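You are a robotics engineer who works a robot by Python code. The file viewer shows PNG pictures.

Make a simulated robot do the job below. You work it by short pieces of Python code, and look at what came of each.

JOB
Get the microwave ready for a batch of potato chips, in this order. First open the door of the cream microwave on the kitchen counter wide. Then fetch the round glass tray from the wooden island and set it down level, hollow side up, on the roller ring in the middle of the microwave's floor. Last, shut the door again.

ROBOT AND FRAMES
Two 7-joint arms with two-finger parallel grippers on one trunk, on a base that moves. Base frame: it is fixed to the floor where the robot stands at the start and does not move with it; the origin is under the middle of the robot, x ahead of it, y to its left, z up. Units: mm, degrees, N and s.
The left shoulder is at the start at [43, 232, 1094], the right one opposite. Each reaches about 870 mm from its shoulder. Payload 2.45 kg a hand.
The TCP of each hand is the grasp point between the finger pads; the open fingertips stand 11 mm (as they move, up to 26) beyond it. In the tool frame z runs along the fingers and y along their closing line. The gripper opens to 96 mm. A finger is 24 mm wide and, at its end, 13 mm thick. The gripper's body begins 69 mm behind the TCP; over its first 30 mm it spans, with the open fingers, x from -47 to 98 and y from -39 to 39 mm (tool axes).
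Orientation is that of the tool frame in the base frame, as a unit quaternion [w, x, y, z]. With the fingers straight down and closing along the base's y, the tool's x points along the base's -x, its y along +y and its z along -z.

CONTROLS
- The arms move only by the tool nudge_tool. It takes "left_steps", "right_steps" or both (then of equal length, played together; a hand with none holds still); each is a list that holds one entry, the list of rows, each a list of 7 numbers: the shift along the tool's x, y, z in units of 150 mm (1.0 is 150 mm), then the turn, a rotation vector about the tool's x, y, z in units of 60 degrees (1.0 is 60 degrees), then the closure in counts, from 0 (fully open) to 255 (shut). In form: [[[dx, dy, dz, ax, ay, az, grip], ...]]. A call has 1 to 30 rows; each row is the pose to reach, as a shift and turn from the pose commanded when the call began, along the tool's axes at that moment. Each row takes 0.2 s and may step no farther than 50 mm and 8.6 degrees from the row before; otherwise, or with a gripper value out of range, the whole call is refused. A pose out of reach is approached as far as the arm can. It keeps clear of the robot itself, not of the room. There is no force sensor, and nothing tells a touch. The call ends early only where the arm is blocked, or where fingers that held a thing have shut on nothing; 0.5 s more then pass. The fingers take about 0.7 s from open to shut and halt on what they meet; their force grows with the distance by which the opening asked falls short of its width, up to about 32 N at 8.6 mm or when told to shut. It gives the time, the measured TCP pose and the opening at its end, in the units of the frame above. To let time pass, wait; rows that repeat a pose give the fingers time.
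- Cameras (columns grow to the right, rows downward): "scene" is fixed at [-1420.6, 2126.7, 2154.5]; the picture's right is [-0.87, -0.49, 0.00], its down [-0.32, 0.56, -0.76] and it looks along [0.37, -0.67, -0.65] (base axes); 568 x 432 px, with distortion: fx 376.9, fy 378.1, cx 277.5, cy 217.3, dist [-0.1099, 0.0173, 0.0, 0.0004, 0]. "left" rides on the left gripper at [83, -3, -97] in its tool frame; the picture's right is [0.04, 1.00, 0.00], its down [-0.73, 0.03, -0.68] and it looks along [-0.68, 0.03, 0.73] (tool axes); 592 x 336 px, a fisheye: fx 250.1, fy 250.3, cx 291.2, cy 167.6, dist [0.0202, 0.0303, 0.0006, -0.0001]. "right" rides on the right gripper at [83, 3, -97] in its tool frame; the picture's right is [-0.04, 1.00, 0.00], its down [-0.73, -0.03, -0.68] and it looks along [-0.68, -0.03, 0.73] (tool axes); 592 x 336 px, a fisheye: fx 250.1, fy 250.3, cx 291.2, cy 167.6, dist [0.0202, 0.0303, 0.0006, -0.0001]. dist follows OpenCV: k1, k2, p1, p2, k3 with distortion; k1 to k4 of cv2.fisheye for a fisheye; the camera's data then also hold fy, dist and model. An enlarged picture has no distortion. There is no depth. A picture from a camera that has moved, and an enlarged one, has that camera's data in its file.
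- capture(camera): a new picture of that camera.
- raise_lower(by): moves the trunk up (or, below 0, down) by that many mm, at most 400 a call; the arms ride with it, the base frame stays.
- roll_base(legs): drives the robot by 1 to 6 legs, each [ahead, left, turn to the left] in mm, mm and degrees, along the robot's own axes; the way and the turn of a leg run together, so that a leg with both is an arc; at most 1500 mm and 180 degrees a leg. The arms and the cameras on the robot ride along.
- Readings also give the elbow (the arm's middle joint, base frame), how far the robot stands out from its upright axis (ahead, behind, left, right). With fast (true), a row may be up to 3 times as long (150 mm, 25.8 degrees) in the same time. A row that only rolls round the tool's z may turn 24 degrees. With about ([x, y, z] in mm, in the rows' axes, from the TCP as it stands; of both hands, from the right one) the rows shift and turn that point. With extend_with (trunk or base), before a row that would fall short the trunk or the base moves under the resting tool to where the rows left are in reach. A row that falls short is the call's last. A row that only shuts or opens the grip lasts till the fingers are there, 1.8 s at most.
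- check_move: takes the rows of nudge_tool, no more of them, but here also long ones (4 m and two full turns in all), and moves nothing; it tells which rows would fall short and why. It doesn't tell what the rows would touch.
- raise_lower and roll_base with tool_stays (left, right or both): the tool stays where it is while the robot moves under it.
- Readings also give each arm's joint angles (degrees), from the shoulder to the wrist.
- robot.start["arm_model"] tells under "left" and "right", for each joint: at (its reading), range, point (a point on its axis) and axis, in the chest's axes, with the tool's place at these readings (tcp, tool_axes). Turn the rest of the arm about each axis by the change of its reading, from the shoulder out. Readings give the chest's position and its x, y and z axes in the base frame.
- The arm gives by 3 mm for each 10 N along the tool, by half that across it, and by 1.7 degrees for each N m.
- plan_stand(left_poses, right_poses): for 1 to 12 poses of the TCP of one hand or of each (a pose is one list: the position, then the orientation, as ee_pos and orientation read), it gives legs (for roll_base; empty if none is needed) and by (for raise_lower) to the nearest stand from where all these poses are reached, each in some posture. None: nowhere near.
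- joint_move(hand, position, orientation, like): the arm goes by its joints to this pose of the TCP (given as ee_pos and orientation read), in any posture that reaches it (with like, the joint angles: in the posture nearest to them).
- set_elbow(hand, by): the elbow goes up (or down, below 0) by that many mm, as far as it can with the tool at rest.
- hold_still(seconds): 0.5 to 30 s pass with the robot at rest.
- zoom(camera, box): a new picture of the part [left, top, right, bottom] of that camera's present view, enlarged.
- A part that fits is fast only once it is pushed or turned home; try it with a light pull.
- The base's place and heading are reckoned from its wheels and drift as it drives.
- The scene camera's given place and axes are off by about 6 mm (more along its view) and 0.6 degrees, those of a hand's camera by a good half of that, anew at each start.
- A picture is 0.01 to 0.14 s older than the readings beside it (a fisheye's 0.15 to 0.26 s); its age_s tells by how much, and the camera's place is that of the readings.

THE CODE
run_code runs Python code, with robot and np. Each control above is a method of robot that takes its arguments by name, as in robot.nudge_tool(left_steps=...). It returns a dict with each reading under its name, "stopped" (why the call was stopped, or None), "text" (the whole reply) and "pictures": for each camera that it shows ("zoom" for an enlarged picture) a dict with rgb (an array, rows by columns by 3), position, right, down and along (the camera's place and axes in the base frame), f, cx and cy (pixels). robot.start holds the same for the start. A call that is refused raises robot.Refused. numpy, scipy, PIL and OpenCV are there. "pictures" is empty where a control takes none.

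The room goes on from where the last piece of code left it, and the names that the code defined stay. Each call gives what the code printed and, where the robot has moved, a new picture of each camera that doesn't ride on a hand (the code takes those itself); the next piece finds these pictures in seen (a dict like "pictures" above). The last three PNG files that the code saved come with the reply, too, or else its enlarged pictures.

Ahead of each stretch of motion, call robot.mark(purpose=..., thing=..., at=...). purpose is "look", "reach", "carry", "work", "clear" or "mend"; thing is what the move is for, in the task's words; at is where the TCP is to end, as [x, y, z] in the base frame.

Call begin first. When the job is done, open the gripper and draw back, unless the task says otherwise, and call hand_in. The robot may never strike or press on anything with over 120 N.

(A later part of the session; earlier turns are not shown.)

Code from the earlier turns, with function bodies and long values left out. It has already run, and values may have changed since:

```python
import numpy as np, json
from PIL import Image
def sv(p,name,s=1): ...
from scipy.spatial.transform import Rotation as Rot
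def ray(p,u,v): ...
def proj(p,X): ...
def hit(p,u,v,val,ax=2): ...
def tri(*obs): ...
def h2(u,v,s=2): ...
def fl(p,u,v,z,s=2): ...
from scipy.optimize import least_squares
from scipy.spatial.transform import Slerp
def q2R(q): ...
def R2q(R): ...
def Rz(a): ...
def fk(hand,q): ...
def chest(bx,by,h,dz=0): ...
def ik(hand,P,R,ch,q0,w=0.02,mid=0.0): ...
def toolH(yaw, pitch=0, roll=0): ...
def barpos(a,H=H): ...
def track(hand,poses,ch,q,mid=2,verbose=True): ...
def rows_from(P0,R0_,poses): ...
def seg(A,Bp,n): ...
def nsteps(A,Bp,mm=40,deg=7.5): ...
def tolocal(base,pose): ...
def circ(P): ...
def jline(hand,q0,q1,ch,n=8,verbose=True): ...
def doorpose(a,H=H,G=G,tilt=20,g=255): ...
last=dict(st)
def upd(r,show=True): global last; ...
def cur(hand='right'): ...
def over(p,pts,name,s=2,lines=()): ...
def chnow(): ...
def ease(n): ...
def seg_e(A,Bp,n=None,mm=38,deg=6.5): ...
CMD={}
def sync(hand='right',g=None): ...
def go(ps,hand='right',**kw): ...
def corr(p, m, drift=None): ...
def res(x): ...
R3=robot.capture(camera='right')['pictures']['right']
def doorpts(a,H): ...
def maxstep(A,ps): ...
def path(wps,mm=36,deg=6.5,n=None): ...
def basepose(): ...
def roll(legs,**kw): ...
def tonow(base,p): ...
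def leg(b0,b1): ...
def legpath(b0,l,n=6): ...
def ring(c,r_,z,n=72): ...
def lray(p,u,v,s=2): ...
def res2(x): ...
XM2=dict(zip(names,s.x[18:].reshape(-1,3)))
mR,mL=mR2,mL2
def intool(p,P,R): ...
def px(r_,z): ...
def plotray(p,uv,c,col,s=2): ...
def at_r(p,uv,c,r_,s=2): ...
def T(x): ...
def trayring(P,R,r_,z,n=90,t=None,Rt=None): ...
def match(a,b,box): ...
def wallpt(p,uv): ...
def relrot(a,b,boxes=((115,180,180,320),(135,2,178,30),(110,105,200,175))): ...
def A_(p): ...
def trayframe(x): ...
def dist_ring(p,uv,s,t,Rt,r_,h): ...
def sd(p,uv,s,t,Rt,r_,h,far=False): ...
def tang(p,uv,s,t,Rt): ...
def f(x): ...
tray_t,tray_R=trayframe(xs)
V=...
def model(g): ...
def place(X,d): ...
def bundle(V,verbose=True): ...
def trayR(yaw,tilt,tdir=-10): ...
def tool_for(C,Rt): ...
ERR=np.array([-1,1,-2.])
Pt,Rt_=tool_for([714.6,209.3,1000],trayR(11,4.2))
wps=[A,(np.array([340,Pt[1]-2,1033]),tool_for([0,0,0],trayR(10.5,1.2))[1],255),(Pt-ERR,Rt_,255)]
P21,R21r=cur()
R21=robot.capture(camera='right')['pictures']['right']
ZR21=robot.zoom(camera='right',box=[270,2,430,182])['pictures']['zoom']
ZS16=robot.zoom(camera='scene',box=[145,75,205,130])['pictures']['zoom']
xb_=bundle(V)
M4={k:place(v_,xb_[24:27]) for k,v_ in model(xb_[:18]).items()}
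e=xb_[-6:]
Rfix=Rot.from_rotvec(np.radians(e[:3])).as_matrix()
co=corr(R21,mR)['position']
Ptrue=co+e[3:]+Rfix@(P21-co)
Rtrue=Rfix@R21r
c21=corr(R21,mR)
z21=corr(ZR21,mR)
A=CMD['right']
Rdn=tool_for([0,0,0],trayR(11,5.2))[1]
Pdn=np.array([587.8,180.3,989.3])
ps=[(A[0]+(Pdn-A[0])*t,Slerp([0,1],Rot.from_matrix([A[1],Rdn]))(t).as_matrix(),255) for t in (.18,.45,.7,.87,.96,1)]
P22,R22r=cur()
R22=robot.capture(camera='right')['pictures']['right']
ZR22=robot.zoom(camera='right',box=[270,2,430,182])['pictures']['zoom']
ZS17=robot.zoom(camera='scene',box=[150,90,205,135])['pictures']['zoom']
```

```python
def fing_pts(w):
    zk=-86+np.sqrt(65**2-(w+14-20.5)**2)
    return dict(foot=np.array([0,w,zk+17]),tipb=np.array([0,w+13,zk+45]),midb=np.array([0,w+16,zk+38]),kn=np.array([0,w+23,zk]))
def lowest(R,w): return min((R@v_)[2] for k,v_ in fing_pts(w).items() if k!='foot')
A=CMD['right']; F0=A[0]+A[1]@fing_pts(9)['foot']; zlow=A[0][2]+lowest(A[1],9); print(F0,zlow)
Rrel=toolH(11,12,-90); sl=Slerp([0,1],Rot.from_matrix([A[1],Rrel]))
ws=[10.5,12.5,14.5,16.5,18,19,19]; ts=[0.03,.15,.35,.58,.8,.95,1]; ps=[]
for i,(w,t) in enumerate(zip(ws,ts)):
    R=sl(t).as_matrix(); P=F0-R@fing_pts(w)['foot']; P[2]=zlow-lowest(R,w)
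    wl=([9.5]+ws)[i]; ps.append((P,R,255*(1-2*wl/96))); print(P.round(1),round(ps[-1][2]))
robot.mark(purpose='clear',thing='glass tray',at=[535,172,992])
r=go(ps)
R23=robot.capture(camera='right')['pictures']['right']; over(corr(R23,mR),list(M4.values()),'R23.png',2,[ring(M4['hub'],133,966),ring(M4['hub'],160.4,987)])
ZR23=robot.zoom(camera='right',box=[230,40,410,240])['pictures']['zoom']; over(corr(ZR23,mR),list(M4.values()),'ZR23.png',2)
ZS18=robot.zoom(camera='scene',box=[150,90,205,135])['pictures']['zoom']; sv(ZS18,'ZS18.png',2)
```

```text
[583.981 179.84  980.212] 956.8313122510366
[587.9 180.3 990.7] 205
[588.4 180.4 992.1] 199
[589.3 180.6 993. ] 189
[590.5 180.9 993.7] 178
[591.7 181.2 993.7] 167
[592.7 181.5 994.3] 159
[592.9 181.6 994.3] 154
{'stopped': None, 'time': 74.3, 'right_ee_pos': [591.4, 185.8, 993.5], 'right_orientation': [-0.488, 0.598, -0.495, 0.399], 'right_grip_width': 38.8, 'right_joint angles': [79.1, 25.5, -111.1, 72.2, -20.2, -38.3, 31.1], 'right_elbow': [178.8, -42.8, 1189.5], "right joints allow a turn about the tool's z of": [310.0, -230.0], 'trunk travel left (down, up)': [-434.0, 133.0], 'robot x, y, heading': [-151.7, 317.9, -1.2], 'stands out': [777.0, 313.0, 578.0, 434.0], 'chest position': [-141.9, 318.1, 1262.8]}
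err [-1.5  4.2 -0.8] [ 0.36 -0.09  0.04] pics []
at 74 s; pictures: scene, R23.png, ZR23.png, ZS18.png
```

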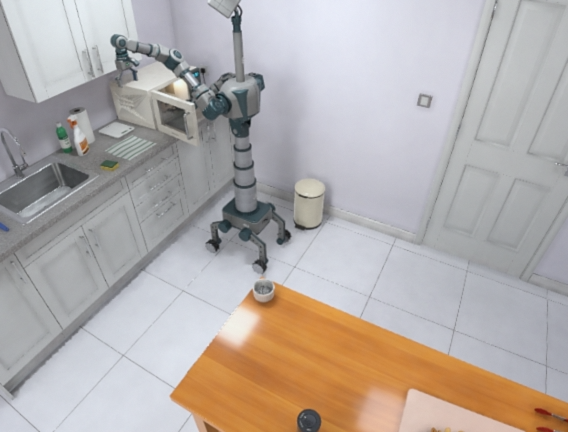

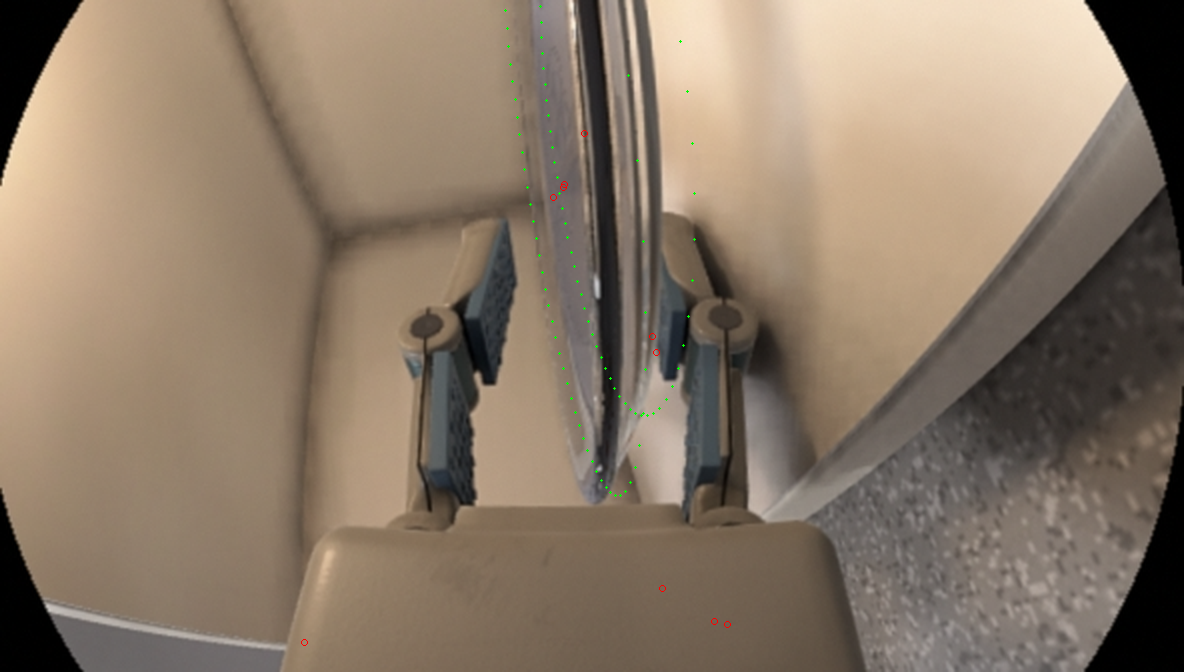

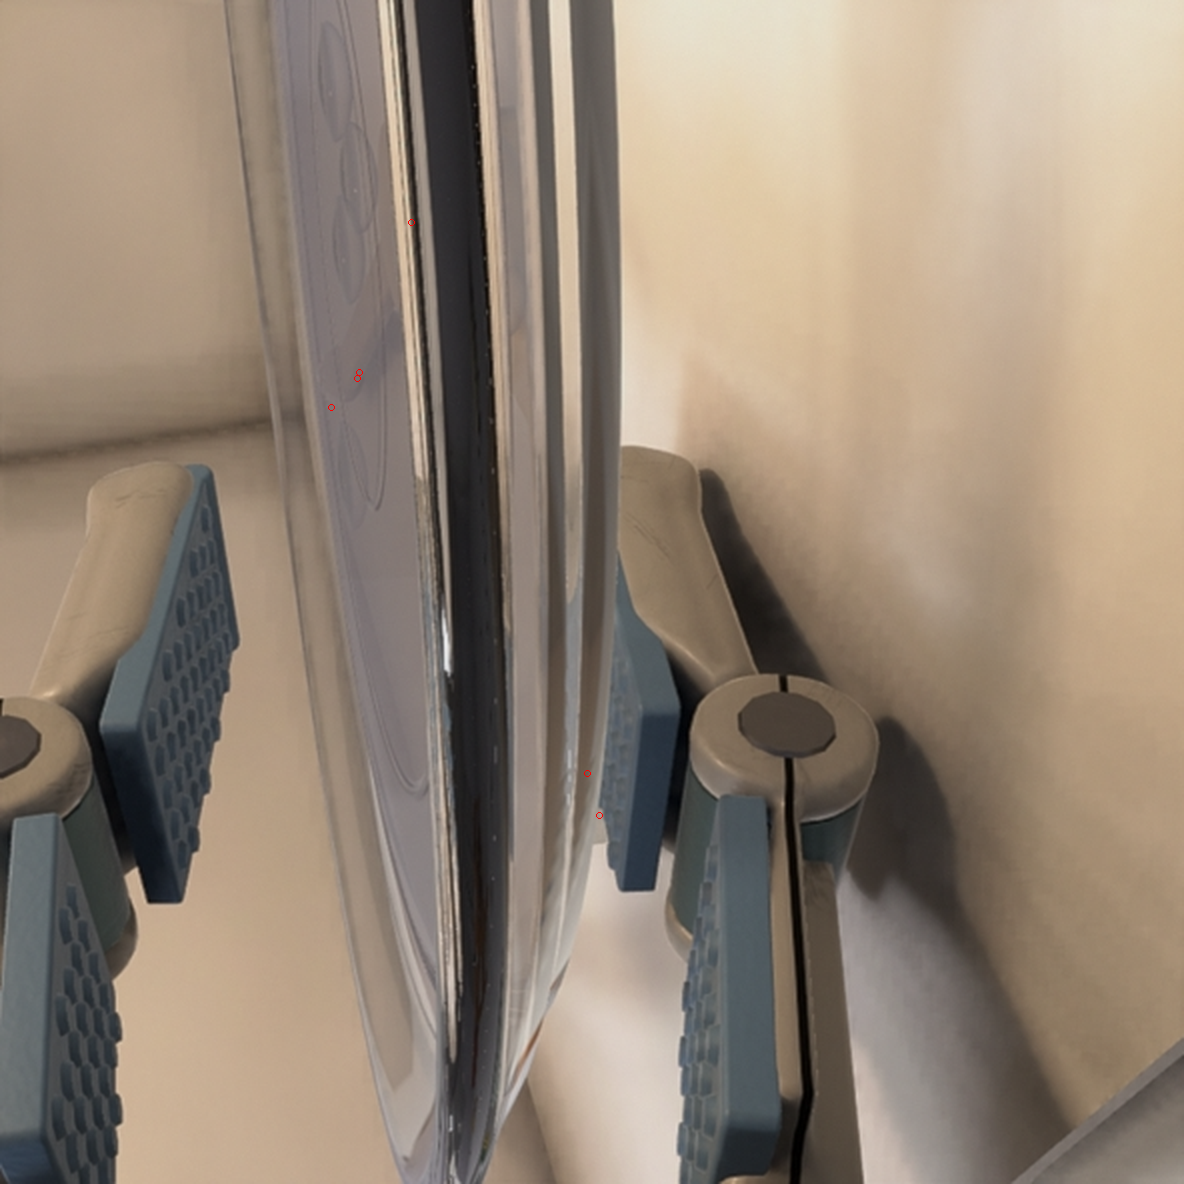

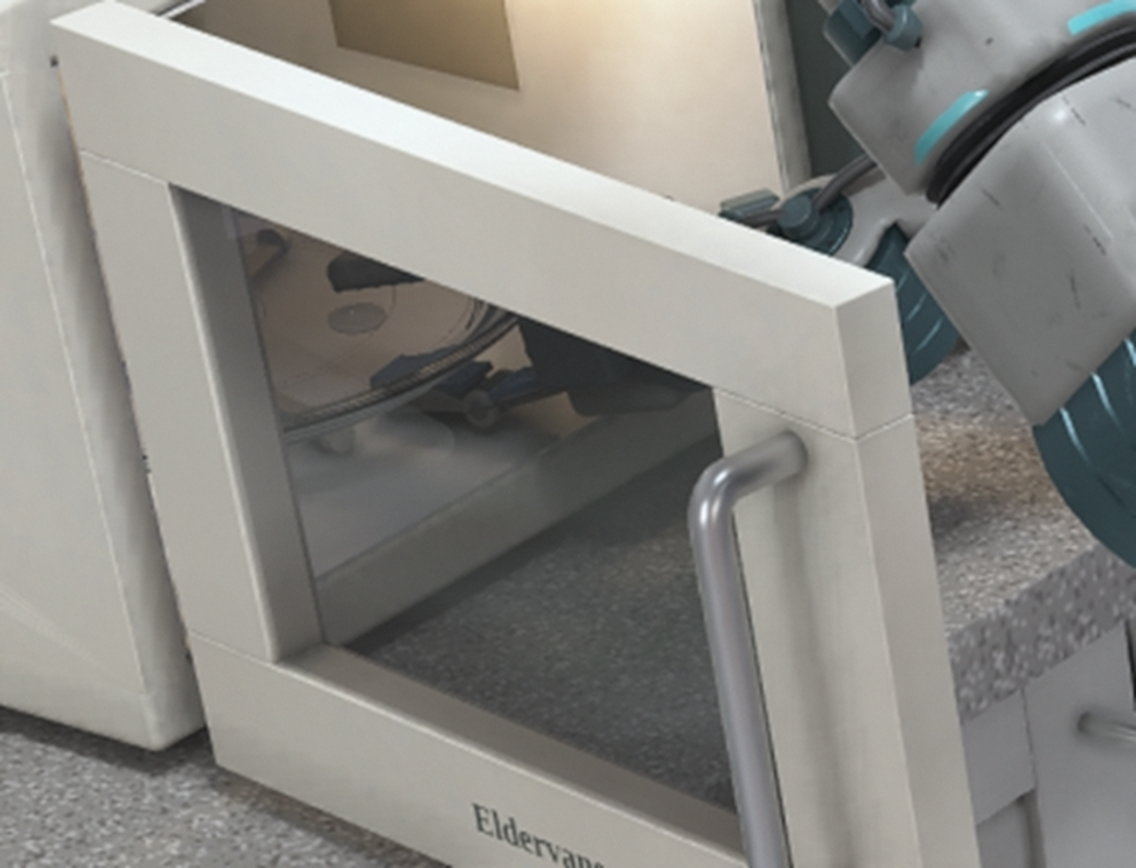

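```python
A=CMD['right']; tipb0=A[0]+A[1]@fing_pts(19)['tipb']; dirv=Rz(11)@[1,0,0]; zl=zlow-1
def relpose(back,p,g=154,up=0):
    R=toolH(11,p,-90); P=tipb0-back*dirv-R@fing_pts(19)['tipb']; P[2]=zl-lowest(R,19)+up; return (P,R,g)
ps=[relpose(b_,p_) for b_,p_ in [(2,16),(5,20),(9,23),(14,24.5),(19,25)]]
r=go(ps)
R24=robot.capture(camera='right')['pictures']['right']; over(corr(R24,mR),list(M4.values()),'R24.png',2,[ring(M4['hub'],133,966),ring(M4['hub'],160.4,987)])
ZS19=robot.zoom(camera='scene',box=[150,90,205,135])['pictures']['zoom']
def crop(p): return p['rgb'][80:260,100:330]
Image.fromarray(np.hstack([crop(ZS17),crop(ZS18),crop(ZS19)])).resize((1725,450),Image.LANCZOS).save('cmp.png')
```

```text
{'stopped': None, 'time': 75.5, 'right_ee_pos': [581.5, 182.2, 995.2], 'right_orientation': [-0.42, 0.648, -0.536, 0.341], 'right_grip_width': 38.8, 'right_joint angles': [88.6, 25.1, -119.2, 76.1, 6.0, -33.8, 18.0], 'right_elbow': [184.7, -42.1, 1237.5], "right joints allow a turn about the tool's z of": [290.0, -220.0], 'trunk travel left (down, up)': [-434.0, 133.0], 'robot x, y, heading': [-151.7, 317.9, -1.2], 'stands out': [772.0, 313.0, 579.0, 435.0], 'chest position': [-141.5, 318.2, 1262.8]}
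err [-1.1  2.6  0.7] [ 0.56 -0.41  0.11] pics []
at 76 s; pictures: scene, R24.png, cmp.png
```

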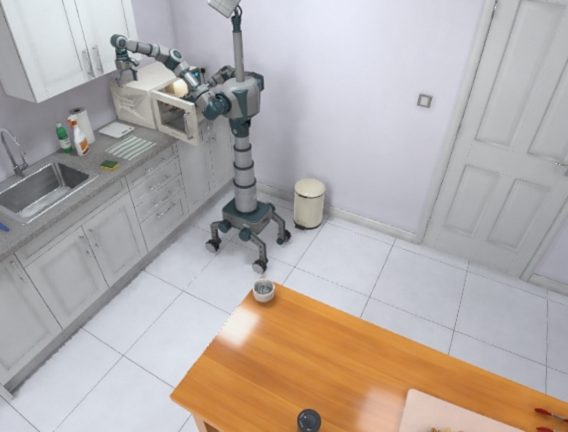

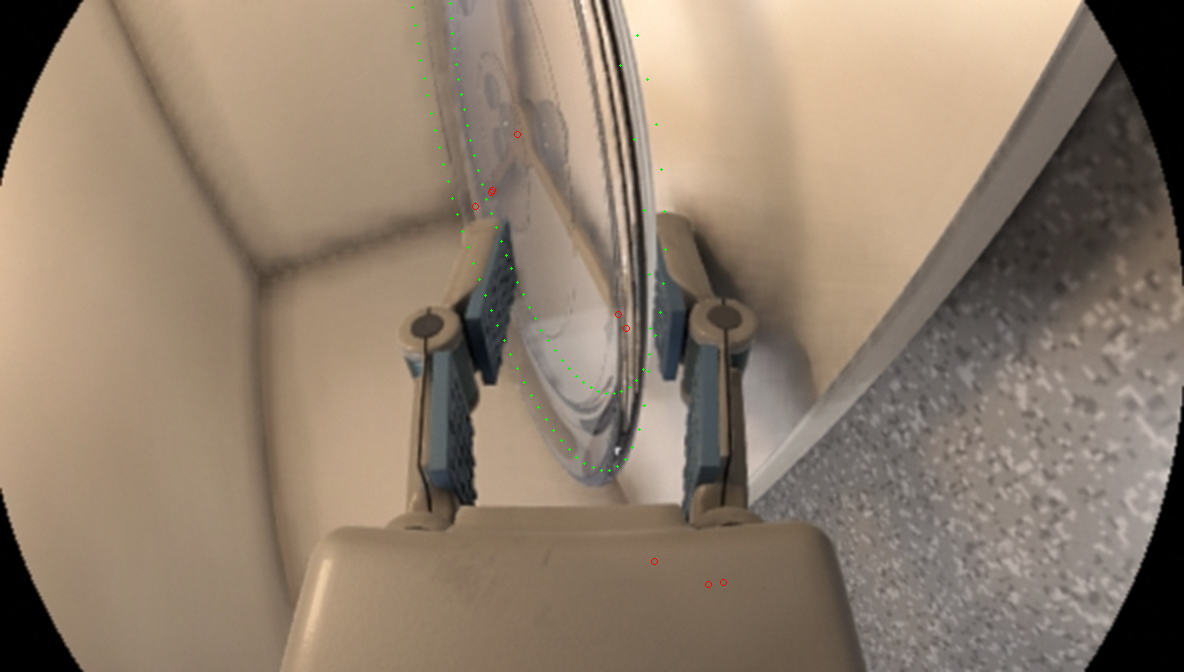

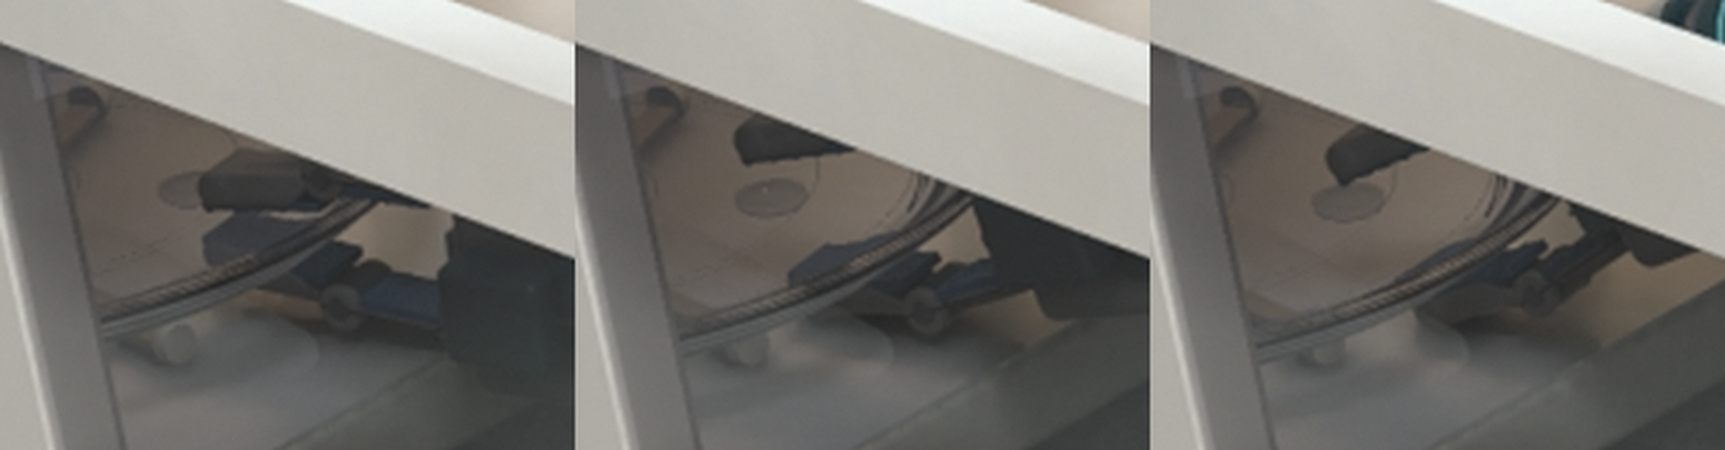

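```python
ps=[relpose(b_,25) for b_ in (23,27,31,35,40,47,56,68)]+[relpose(85,27,140,6),relpose(108,31,130,25),relpose(130,36,120,55),relpose(145,40,120,80)]
robot.mark(purpose='clear',thing='glass tray',at=[float(x) for x in ps[-1][0]])
r=go(ps)
R25=robot.capture(camera='right')['pictures']['right']; over(corr(R25,mR),list(M4.values()),'R25.png',2,[ring(M4['hub'],133,966),ring(M4['hub'],160.4,987)])
ZS20=robot.zoom(camera='scene',box=[150,90,205,135])['pictures']['zoom']
Image.fromarray(np.hstack([crop(ZS18),crop(ZS19),crop(ZS20)])).resize((1725,450),Image.LANCZOS).save('cmp.png')
ZR25=robot.zoom(camera='right',box=[190,2,350,162])['pictures']['zoom']; over(corr(ZR25,mR),list(M4.values()),'ZR25.png',2,[ring(M4['hub'],160.4,987)])
```

```text
{'stopped': None, 'time': 79.1, 'right_ee_pos': [466.9, 159.5, 1073.0], 'right_orientation': [-0.33, 0.697, -0.578, 0.266], 'right_grip_width': 50.8, 'right_joint angles': [108.8, 37.6, -124.5, 106.2, 39.7, -43.5, -2.3], 'right_elbow': [138.9, -109.7, 1341.0], "right joints allow a turn about the tool's z of": [280.0, -190.0], 'trunk travel left (down, up)': [-434.0, 133.0], 'robot x, y, heading': [-151.8, 317.9, -1.2], 'stands out': [665.0, 313.0, 578.0, 500.0], 'chest position': [-142.8, 319.2, 1266.4]}
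err [-2.  2. -2.] [ 0.63 -0.05 -0.05] pics []
at 79 s; pictures: scene, R25.png, cmp.png, ZR25.png
```

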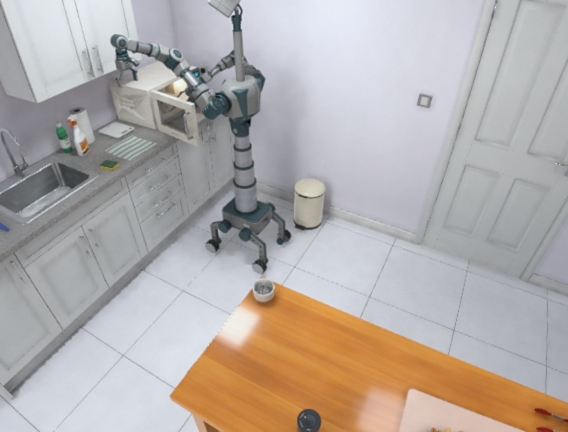

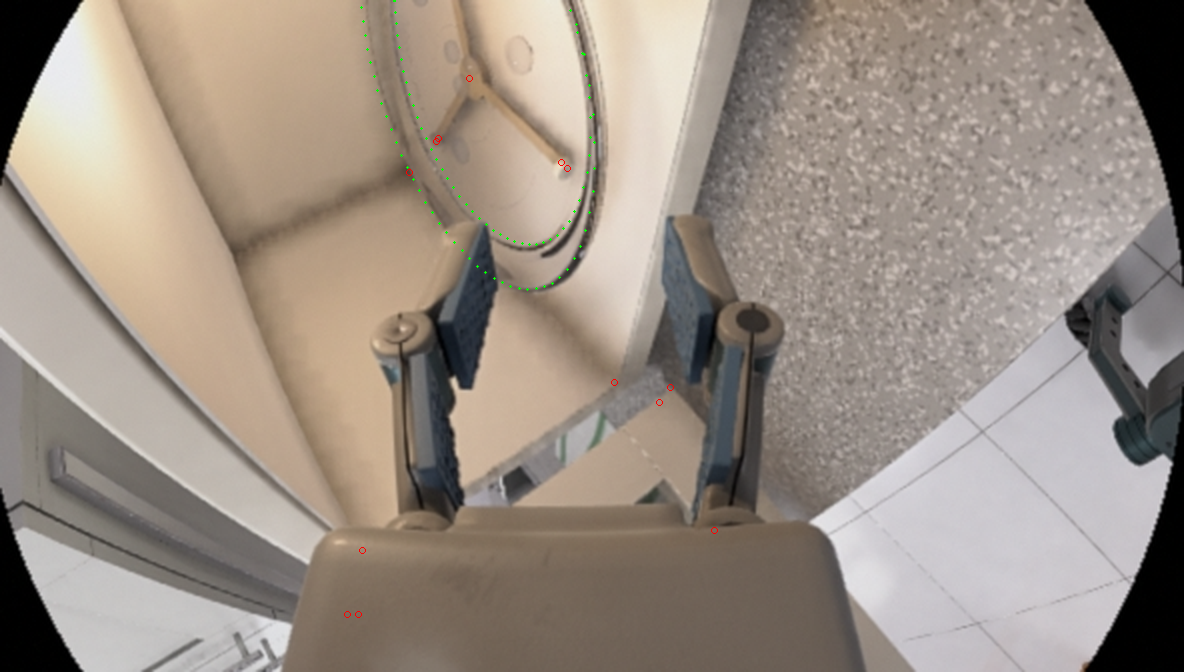

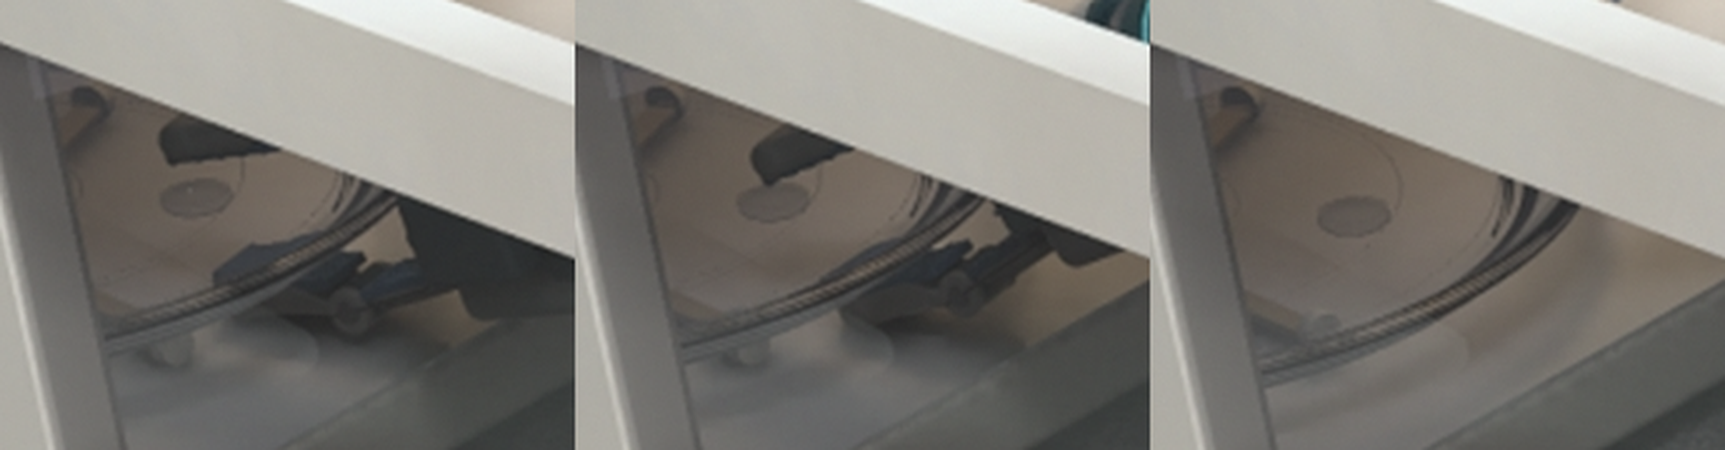

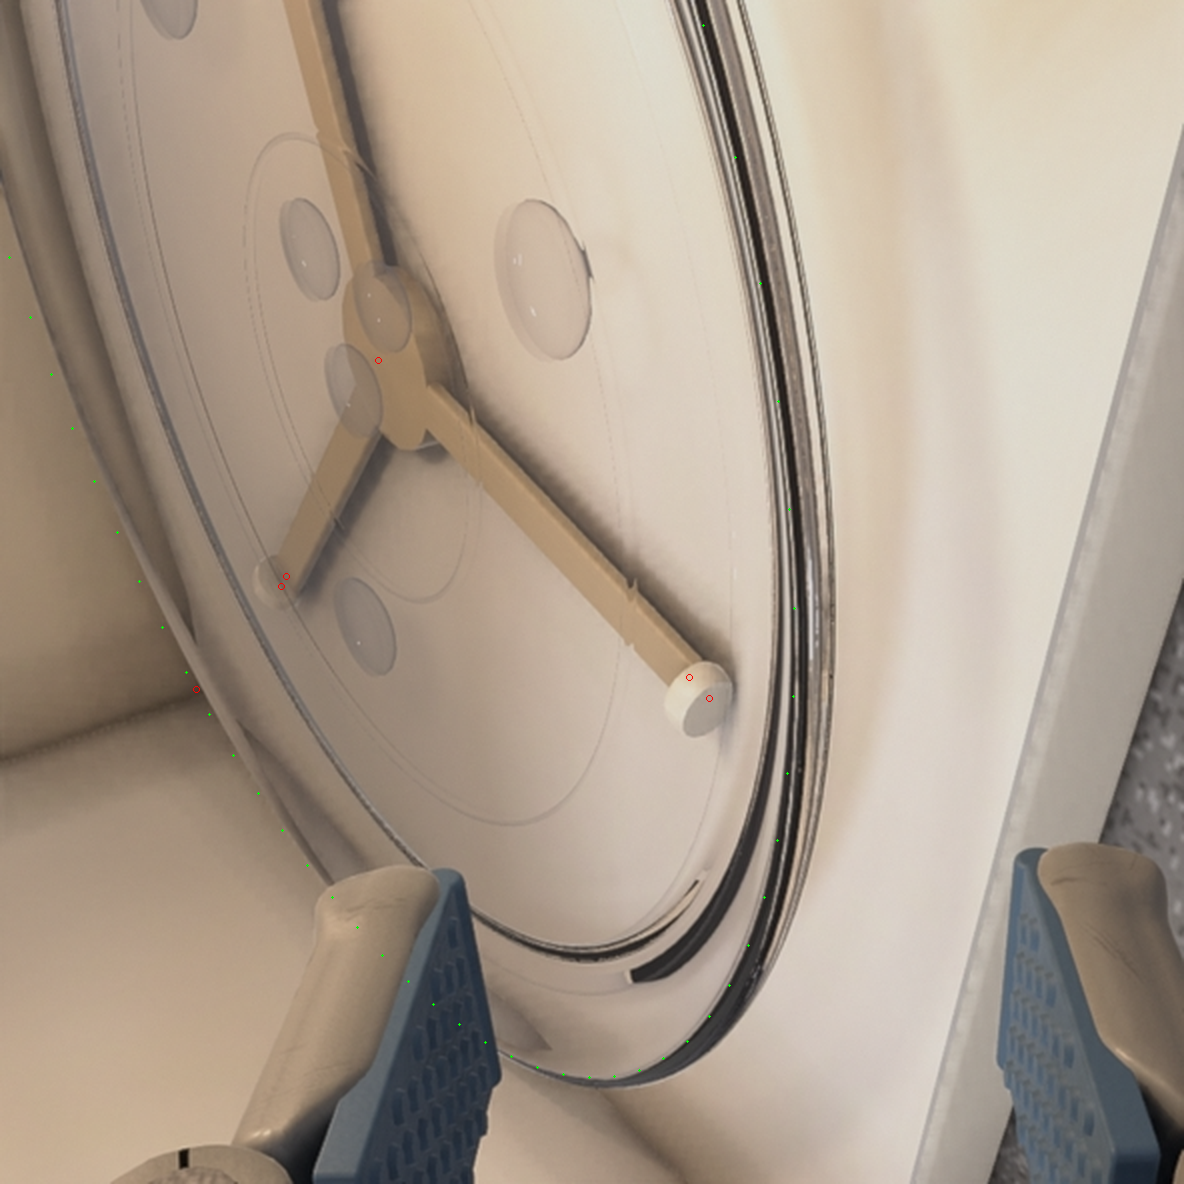

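```python
z25=corr(ZR25,mR)
small=[(295,133),(244,250),(330,528),(420,602),(481,480),(375,175)]
mid=[(510,825),(621,560),(400,768),(190,400),(120,30),(510,130),(590,755)]
outer=[(600,1089),(700,1056),(500,1056),(300,848),(190,657),(90,447),(0,185)]
for n,pts,r0 in(('small',small,43.6),('mid',mid,95.4),('outer',outer,160.0)):
    for z in ((973,976,979) if n!='outer' else (985,988,991)):
        print(n,z,circ([hit(z25,*h2(*uv),z) for uv in pts]))
def fit_tray(views,x0=(712,210,966,0,0)):
    def f(x):
        Rt=Rot.from_rotvec(np.radians([x[3],x[4],0])).as_matrix(); out=[]
        for p,pts,r0,h in views:
            for uv in pts:
                o=Rt.T@(p['position']-x[:3]); d=Rt.T@ray(p,*h2(*uv)); X=o+d*(h-o[2])/d[2]; out.append(np.linalg.norm(X[:2])-r0)
        return out
    s=least_squares(f,np.array(x0,float)); return s.x.round(2),np.std(s.fun).round(2)
print(fit_tray([(z25,small,43.9,10.5),(z25,mid,95.8,10.5),(z25,outer,160.4,22.5)]))
print('hub',hit(z25,*h2(392,358),966),'roller',hit(z25,*h2(705,708),966),M4['hub'],M4['r0o'])
```

```text
small 973 (array([708.8, 212.4]), np.float64(46.2), np.float64(2.0))
small 976 (array([703.1, 209.6]), np.float64(45.4), np.float64(1.9))
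small 979 (array([697.3, 206.7]), np.float64(44.5), np.float64(1.9))
mid 973 (array([712.3, 215.9]), np.float64(95.7), np.float64(1.6))
mid 976 (array([706.5, 212.9]), np.float64(93.9), np.float64(1.6))
mid 979 (array([700.7, 210. ]), np.float64(92.1), np.float64(1.6))
outer 985 (array([707.5, 212.8]), np.float64(159.5), np.float64(2.8))
outer 988 (array([701.4, 209.7]), np.float64(156.2), np.float64(2.7))
outer 991 (array([695.2, 206.6]), np.float64(153.0), np.float64(2.6))
(array([708.07, 211.84, 963.88,  -0.31,   0.46]), np.float64(2.34))
hub [705.417 206.739 966.   ] roller [597.495 230.981 966.   ] [711.772 209.577 965.881] [598.107 229.79  964.381]
at 79 s; pictures: none, as the robot has not moved
```

```python
A=CMD['right']
wps=[A,(np.array([350,150,1170.]),toolH(6,55,-50),125),(np.array([235,110,1275.]),toolH(0,70,0),125)]
ps=path(wps); print(len(ps),robot.check_move(right_steps=rows_from(*A[:2],ps))['text'])
robot.mark(purpose='reach',thing='microwave door handle',at=[141,509,1140])
r=go(ps)
r=roll([leg(basepose(),(-218,505,-0.5))])
R26=robot.capture(camera='right')['pictures']['right']; over(corr(R26,mR),list(M4.values()),'R26.png',2)
u,v=proj(R26,[690,210,1000])[0]
ZR26=robot.zoom(camera='right',box=[int(u-85),int(v-70),int(u+85),int(v+70)])['pictures']['zoom']; over(corr(ZR26,mR),list(M4.values()),'ZR26.png',2,[ring(M4['hub'],160.4,987)])
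L8=robot.capture(camera='left')['pictures']['left']; over(corr(L8,mL),list(M4.values()),'L8.png',2)
```

```text
16 every row is in reach
{'stopped': None, 'time': 82.8, 'right_ee_pos': [233.5, 110.4, 1270.8], 'right_orientation': [0.174, -0.001, 0.985, 0.004], 'right_grip_width': 50.8, 'right_joint angles': [138.1, 53.5, -105.1, 126.1, 107.4, -85.7, 68.9], 'right_elbow': [21.6, -178.1, 1429.2], "right joints allow a turn about the tool's z of": [110.0, -240.0], 'trunk travel left (down, up)': [-434.0, 133.0], 'robot x, y, heading': [-151.7, 317.9, -1.2], 'stands out': [409.0, 313.0, 578.0, 561.0], 'chest position': [-144.4, 317.2, 1266.7]}
err [-1.5  0.4 -4.2] [ 0.43 -0.04  0.19] pics []
{'stopped': None, 'time': 85.0, 'right_ee_pos': [168.9, 304.4, 1272.0], 'right_orientation': [0.174, -0.01, 0.985, 0.005], 'right_grip_width': 50.8, 'right_joint angles': [138.1, 53.5, -105.1, 126.1, 107.5, -85.8, 68.9], 'right_elbow': [-40.8, 13.2, 1429.2], 'trunk travel left (down, up)': [-434.0, 132.0], 'robot x, y, heading': [-216.4, 504.6, -0.3], 'stands out': [408.0, 297.0, 580.0, 559.0], 'chest position': [-213.0, 506.2, 1266.2]}
err [-4.6  1.6 -3. ] [ 0.37 -0.03  0.33]
at 85 s; pictures: scene, R26.png, ZR26.png, L8.png
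```

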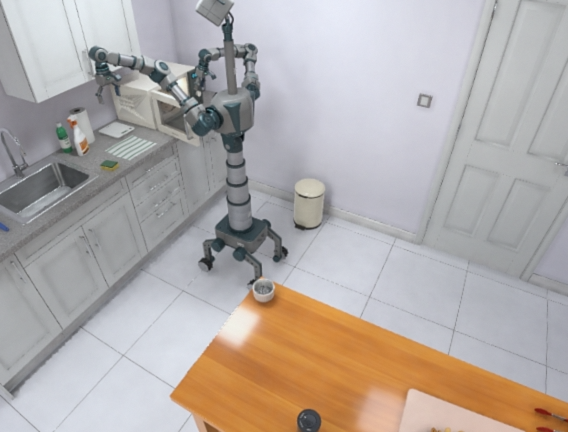

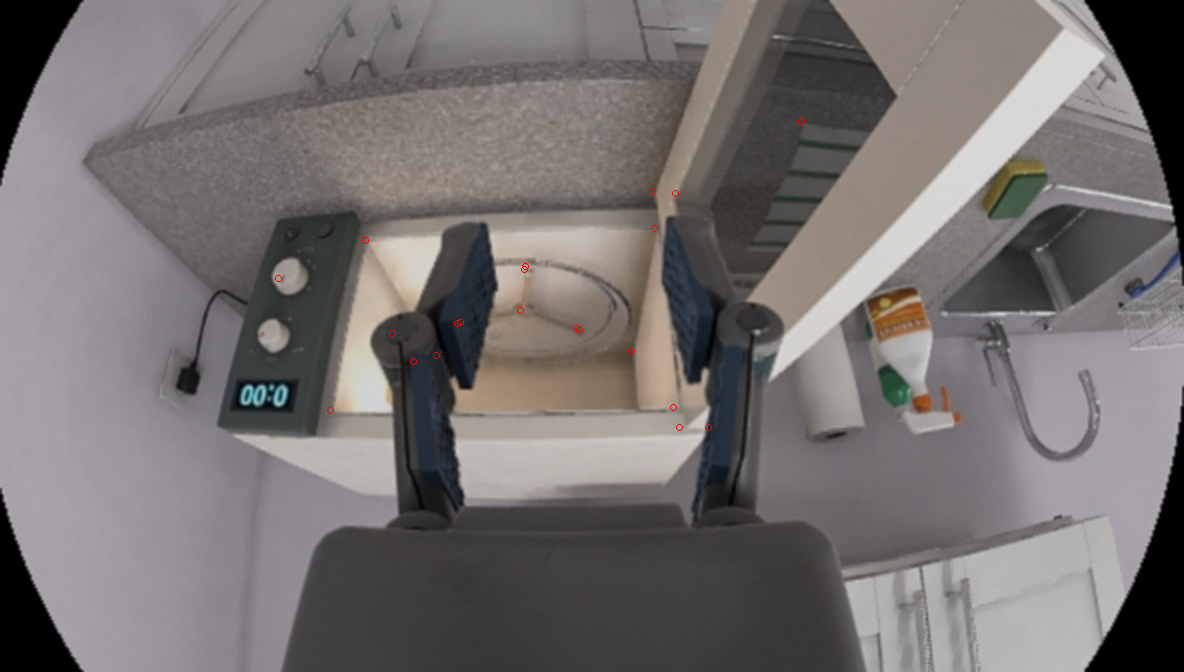

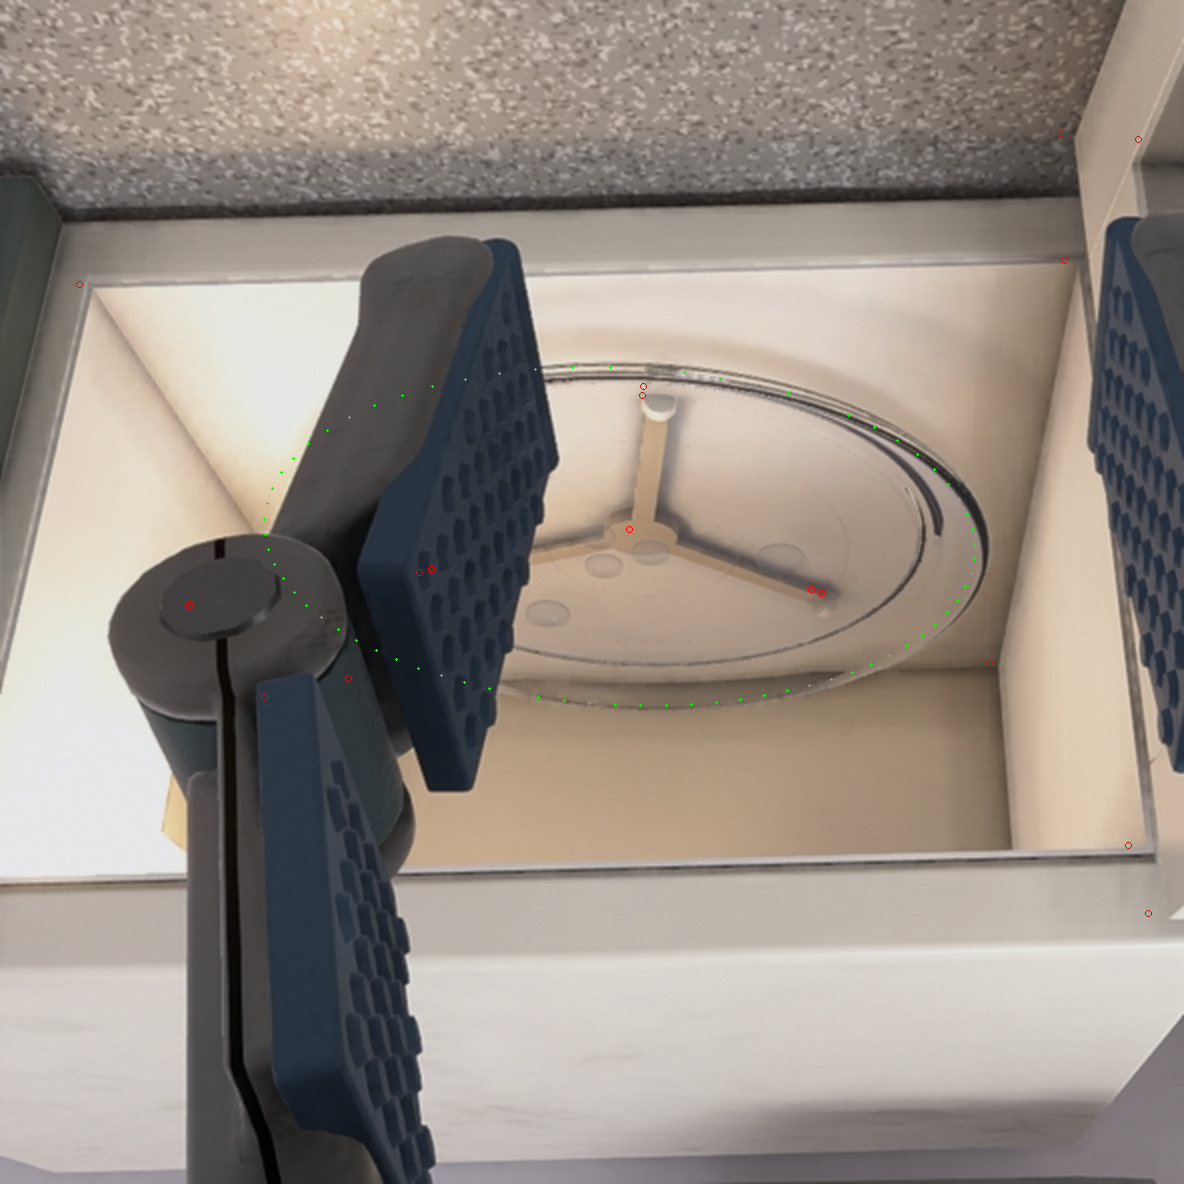

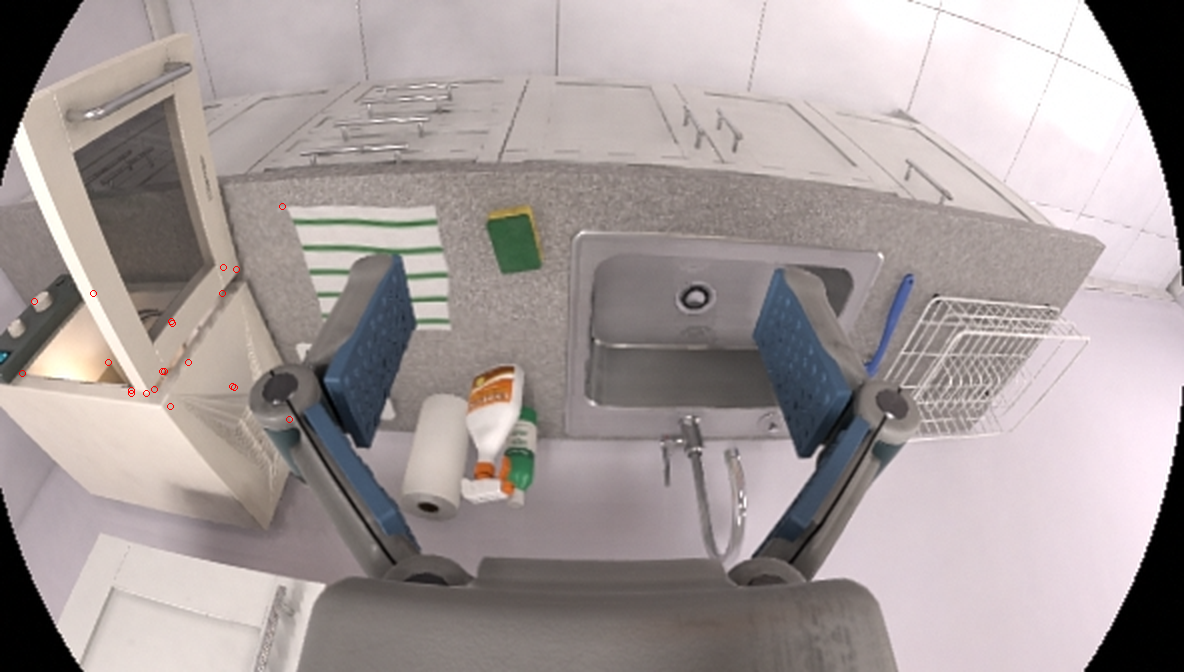

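```python
Mm=model(xb_[:18]); Hm=np.array([*Mm['dTL'][:2],0])+[-.5,-.5,0]
def doorM(a): return {n:Hm+Rz(-a)@(XM2[n]-np.array([512.5,441,0])) for n in ['dBR','wBR','wTR','dTR','dTRb','topfoot','wBL','wTL','seamTR']}
views=[(corr(ZR26,mR),0,dict(FR=(93,289),FL=(1080,262),BL=(999,667),TL=(1147,849),oB=(1074,138),oT=(1169,919))),
       (corr(R26,mR),0,dict(red=(281,279),dTRb=(1063,29),towel=(806,123))),
       (corr(L8,mL),1,dict(dBR=(190,34),wBR=(173,95),wTR=(75,152),dTR=(30,97),towel=(288,207),dBL=(241,270),dTL=(149,394)))]
def fitdoor(views,x0=(-6,-16,-.4,97.7)):
    nv=max(v_[1] for v_ in views)+1
    def f(x):
        M={**Mm,**doorM(x[3])}; out=[]
        for p,i,dd in views:
            e=x[4+6*i:10+6*i]
            for k,uv in dd.items():
                d=Rot.from_rotvec(np.radians(e[:3])).apply(ray(p,*h2(*uv))); w=place(M[k],x[:3])-p['position']-e[3:]
                out+=list((d-w/np.linalg.norm(w))/(0.004 if 'model' in p else 0.002))
        for i in range(nv): e=x[4+6*i:10+6*i]; out+=list(e[:3]/.35)+list(e[3:]/2)
        return np.array(out)
    s=least_squares(f,np.r_[x0,np.zeros(6*nv)],loss='soft_l1'); print(s.x.round(2),np.std(s.fun).round(2)); return s.x
xd=fitdoor(views)
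def dpose(a,g=255,xd_=None):
    x=xd if xd_ is None else xd_
    return (place(Hm+Rz(-a)@np.array([474.5-512.5,65.5-441,1140.5]),x[:3]),toolH(x[2]-a,70),g)
Pe,Re,_=dpose(xd[3]); print(Pe,dpose(0)[0])
A=CMD['right']; dz=np.array([0,0,3.])
wps=[A,(np.array([160,400,1288.]),toolH(-35,72),125),(Pe+[8,-3,140],toolH(-75,72),125),(Pe-75*Re[:,2]+dz,Re,125)]
ps=path(wps); print(len(ps),robot.check_move(right_steps=rows_from(*A[:2],ps[1::2]+[dpose(a) for a in np.linspace(xd[3],-1,15)]))['text'])
```

```text
[ -6.34 -17.86  -0.7   97.42   0.11  -0.06  -0.14  -0.17   0.23  -0.99  -0.33   0.23   0.23   0.17  -0.23   1.62] 0.99
[ 142.004  516.231 1140.5  ] [ 465.794   50.547 1140.5  ]
16 every row is in reach
at 85 s; pictures: scene
```

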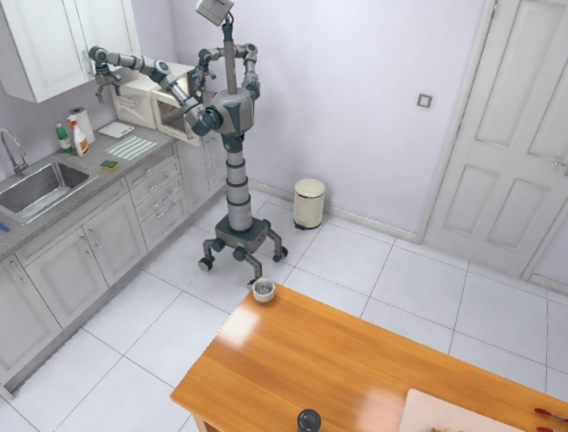

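```python
robot.mark(purpose='reach',thing='microwave door handle',at=[float(x) for x in Pe])
r=go(ps)
R27=robot.capture(camera='right')['pictures']['right']
over(corr(R27,mR),[place(v_,xd[:3]) for v_ in list(doorM(xd[3]).values())+[Mm['dBL'],Mm['dTL']]],'R27.png',2)
```

```text
{'stopped': None, 'time': 88.7, 'right_ee_pos': [139.2, 542.7, 1209.3], 'right_orientation': [0.112, 0.743, 0.647, -0.129], 'right_grip_width': 50.8, 'right_joint angles': [138.7, -4.9, -117.5, 92.9, 139.1, -85.7, 172.0], 'right_elbow': [38.8, 324.7, 1513.4], "right joints allow a turn about the tool's z of": [20.0, -360.0], 'trunk travel left (down, up)': [-434.0, 132.0], 'robot x, y, heading': [-216.4, 504.6, -0.3], 'stands out': [414.0, 298.0, 579.0, 290.0], 'chest position': [-211.1, 506.7, 1266.2]}
err [-6.4  1.1 -4.7] [ 0.33 -0.02  0.22] pics []
at 89 s; pictures: scene, R27.png
```

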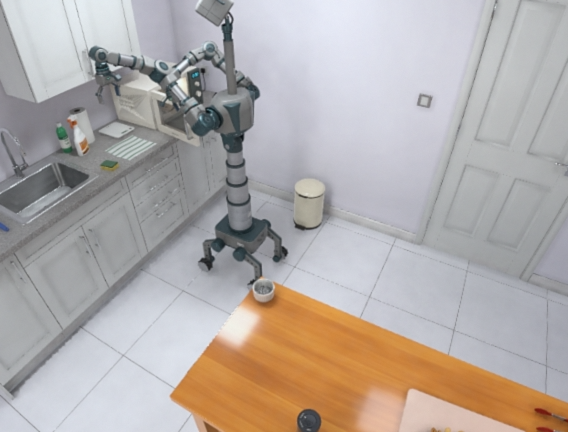

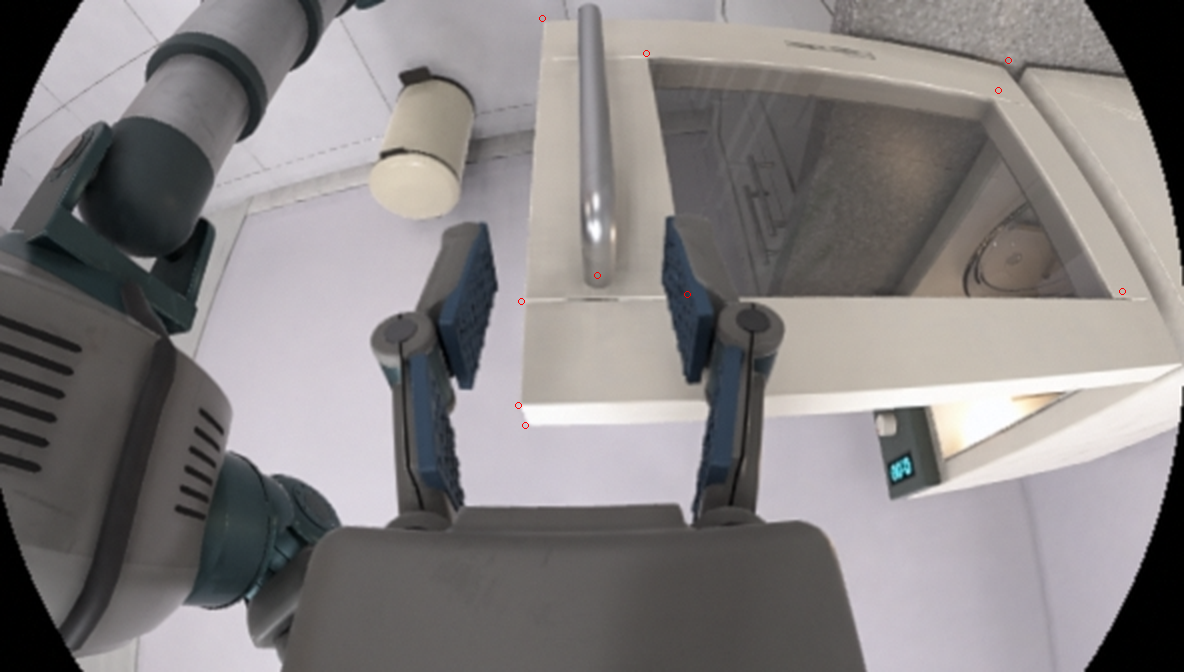

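```python
views.append((corr(R27,mR),2,dict(dBR=(544,22),wBR=(648,57),seamTR=(525,301),dTR=(521,404),dTRb=(528,425),topfoot=(600,278),wBL=(994,98),dBL=(1005,66),wTL=(1116,299))))
xd=fitdoor(views); Pe,Re,_=dpose(xd[3]); print(Pe,dpose(0)[0])
A=CMD['right']; CMD['right']=(A[0]+[-5.5,1,-4],A[1],A[2])
r=go(seg_e(CMD['right'],(Pe,Re,125),4)+[(Pe,Re,255)])
if 11<last['right_grip_width']<17:
    robot.mark(purpose='work',thing='microwave door',at=[float(x) for x in dpose(0)[0]])
    angs=[xd[3]-2,xd[3]-5]+list(np.linspace(xd[3]-9,14,18))+[10.5,7.5,5,3,1.6,0.6,-0.2]
    r=go([dpose(a) for a in angs])
R28=robot.capture(camera='right')['pictures']['right']
Image.fromarray(np.vstack([R3['rgb'],R28['rgb']])).resize((1184,1344),Image.LANCZOS).save('cmp.png')
ZS21=robot.zoom(camera='scene',box=[135,70,210,135])['pictures']['zoom']; sv(ZS21,'ZS21.png',2)
```

```text
[ -7.04 -23.27  -1.07  97.43   0.09  -0.07  -0.53  -0.18  -0.54  -1.06  -0.42   0.13   0.15   0.38  -0.46   1.44   0.12   0.06   0.26  -0.19   1.12   1.24] 0.84
[ 143.306  514.61  1140.5  ] [ 464.03    46.768 1140.5  ]
{'stopped': None, 'time': 90.7, 'right_ee_pos': [141.7, 514.6, 1140.2], 'right_orientation': [0.111, 0.746, 0.643, -0.13], 'right_grip_width': 13.8, 'right_joint angles': [136.5, -4.9, -125.0, 100.3, 136.5, -74.7, 172.9], 'right_elbow': [51.3, 327.3, 1499.1], "right joints allow a turn about the tool's z of": [20.0, -360.0], 'trunk travel left (down, up)': [-434.0, 132.0], 'robot x, y, heading': [-216.4, 504.6, -0.3], 'stands out': [419.0, 297.0, 580.0, 291.0], 'chest position': [-213.1, 506.3, 1266.9]}
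err [-1.6 -0.  -0.3] [0.32 0.04 0.01] pics []
{'stopped': None, 'time': 96.5, 'right_ee_pos': [457.9, 47.2, 1141.8], 'right_orientation': [0.166, 0.009, 0.986, 0.006], 'right_grip_width': 13.8, 'right_joint angles': [105.1, 40.9, -110.3, 44.3, 105.2, -71.4, 2.3], 'right_elbow': [72.3, 69.6, 1329.0], "right joints allow a turn about the tool's z of": [170.0, -170.0], 'trunk travel left (down, up)': [-434.0, 132.0], 'robot x, y, heading': [-216.7, 504.6, -0.3], 'stands out': [699.0, 297.0, 578.0, 521.0], 'chest position': [-216.4, 504.3, 1266.1]}
err [-7.4  0.6  1.3] [ 0.86  0.88 -0.02] pics []
at 96 s; pictures: scene, cmp.png, ZS21.png
```

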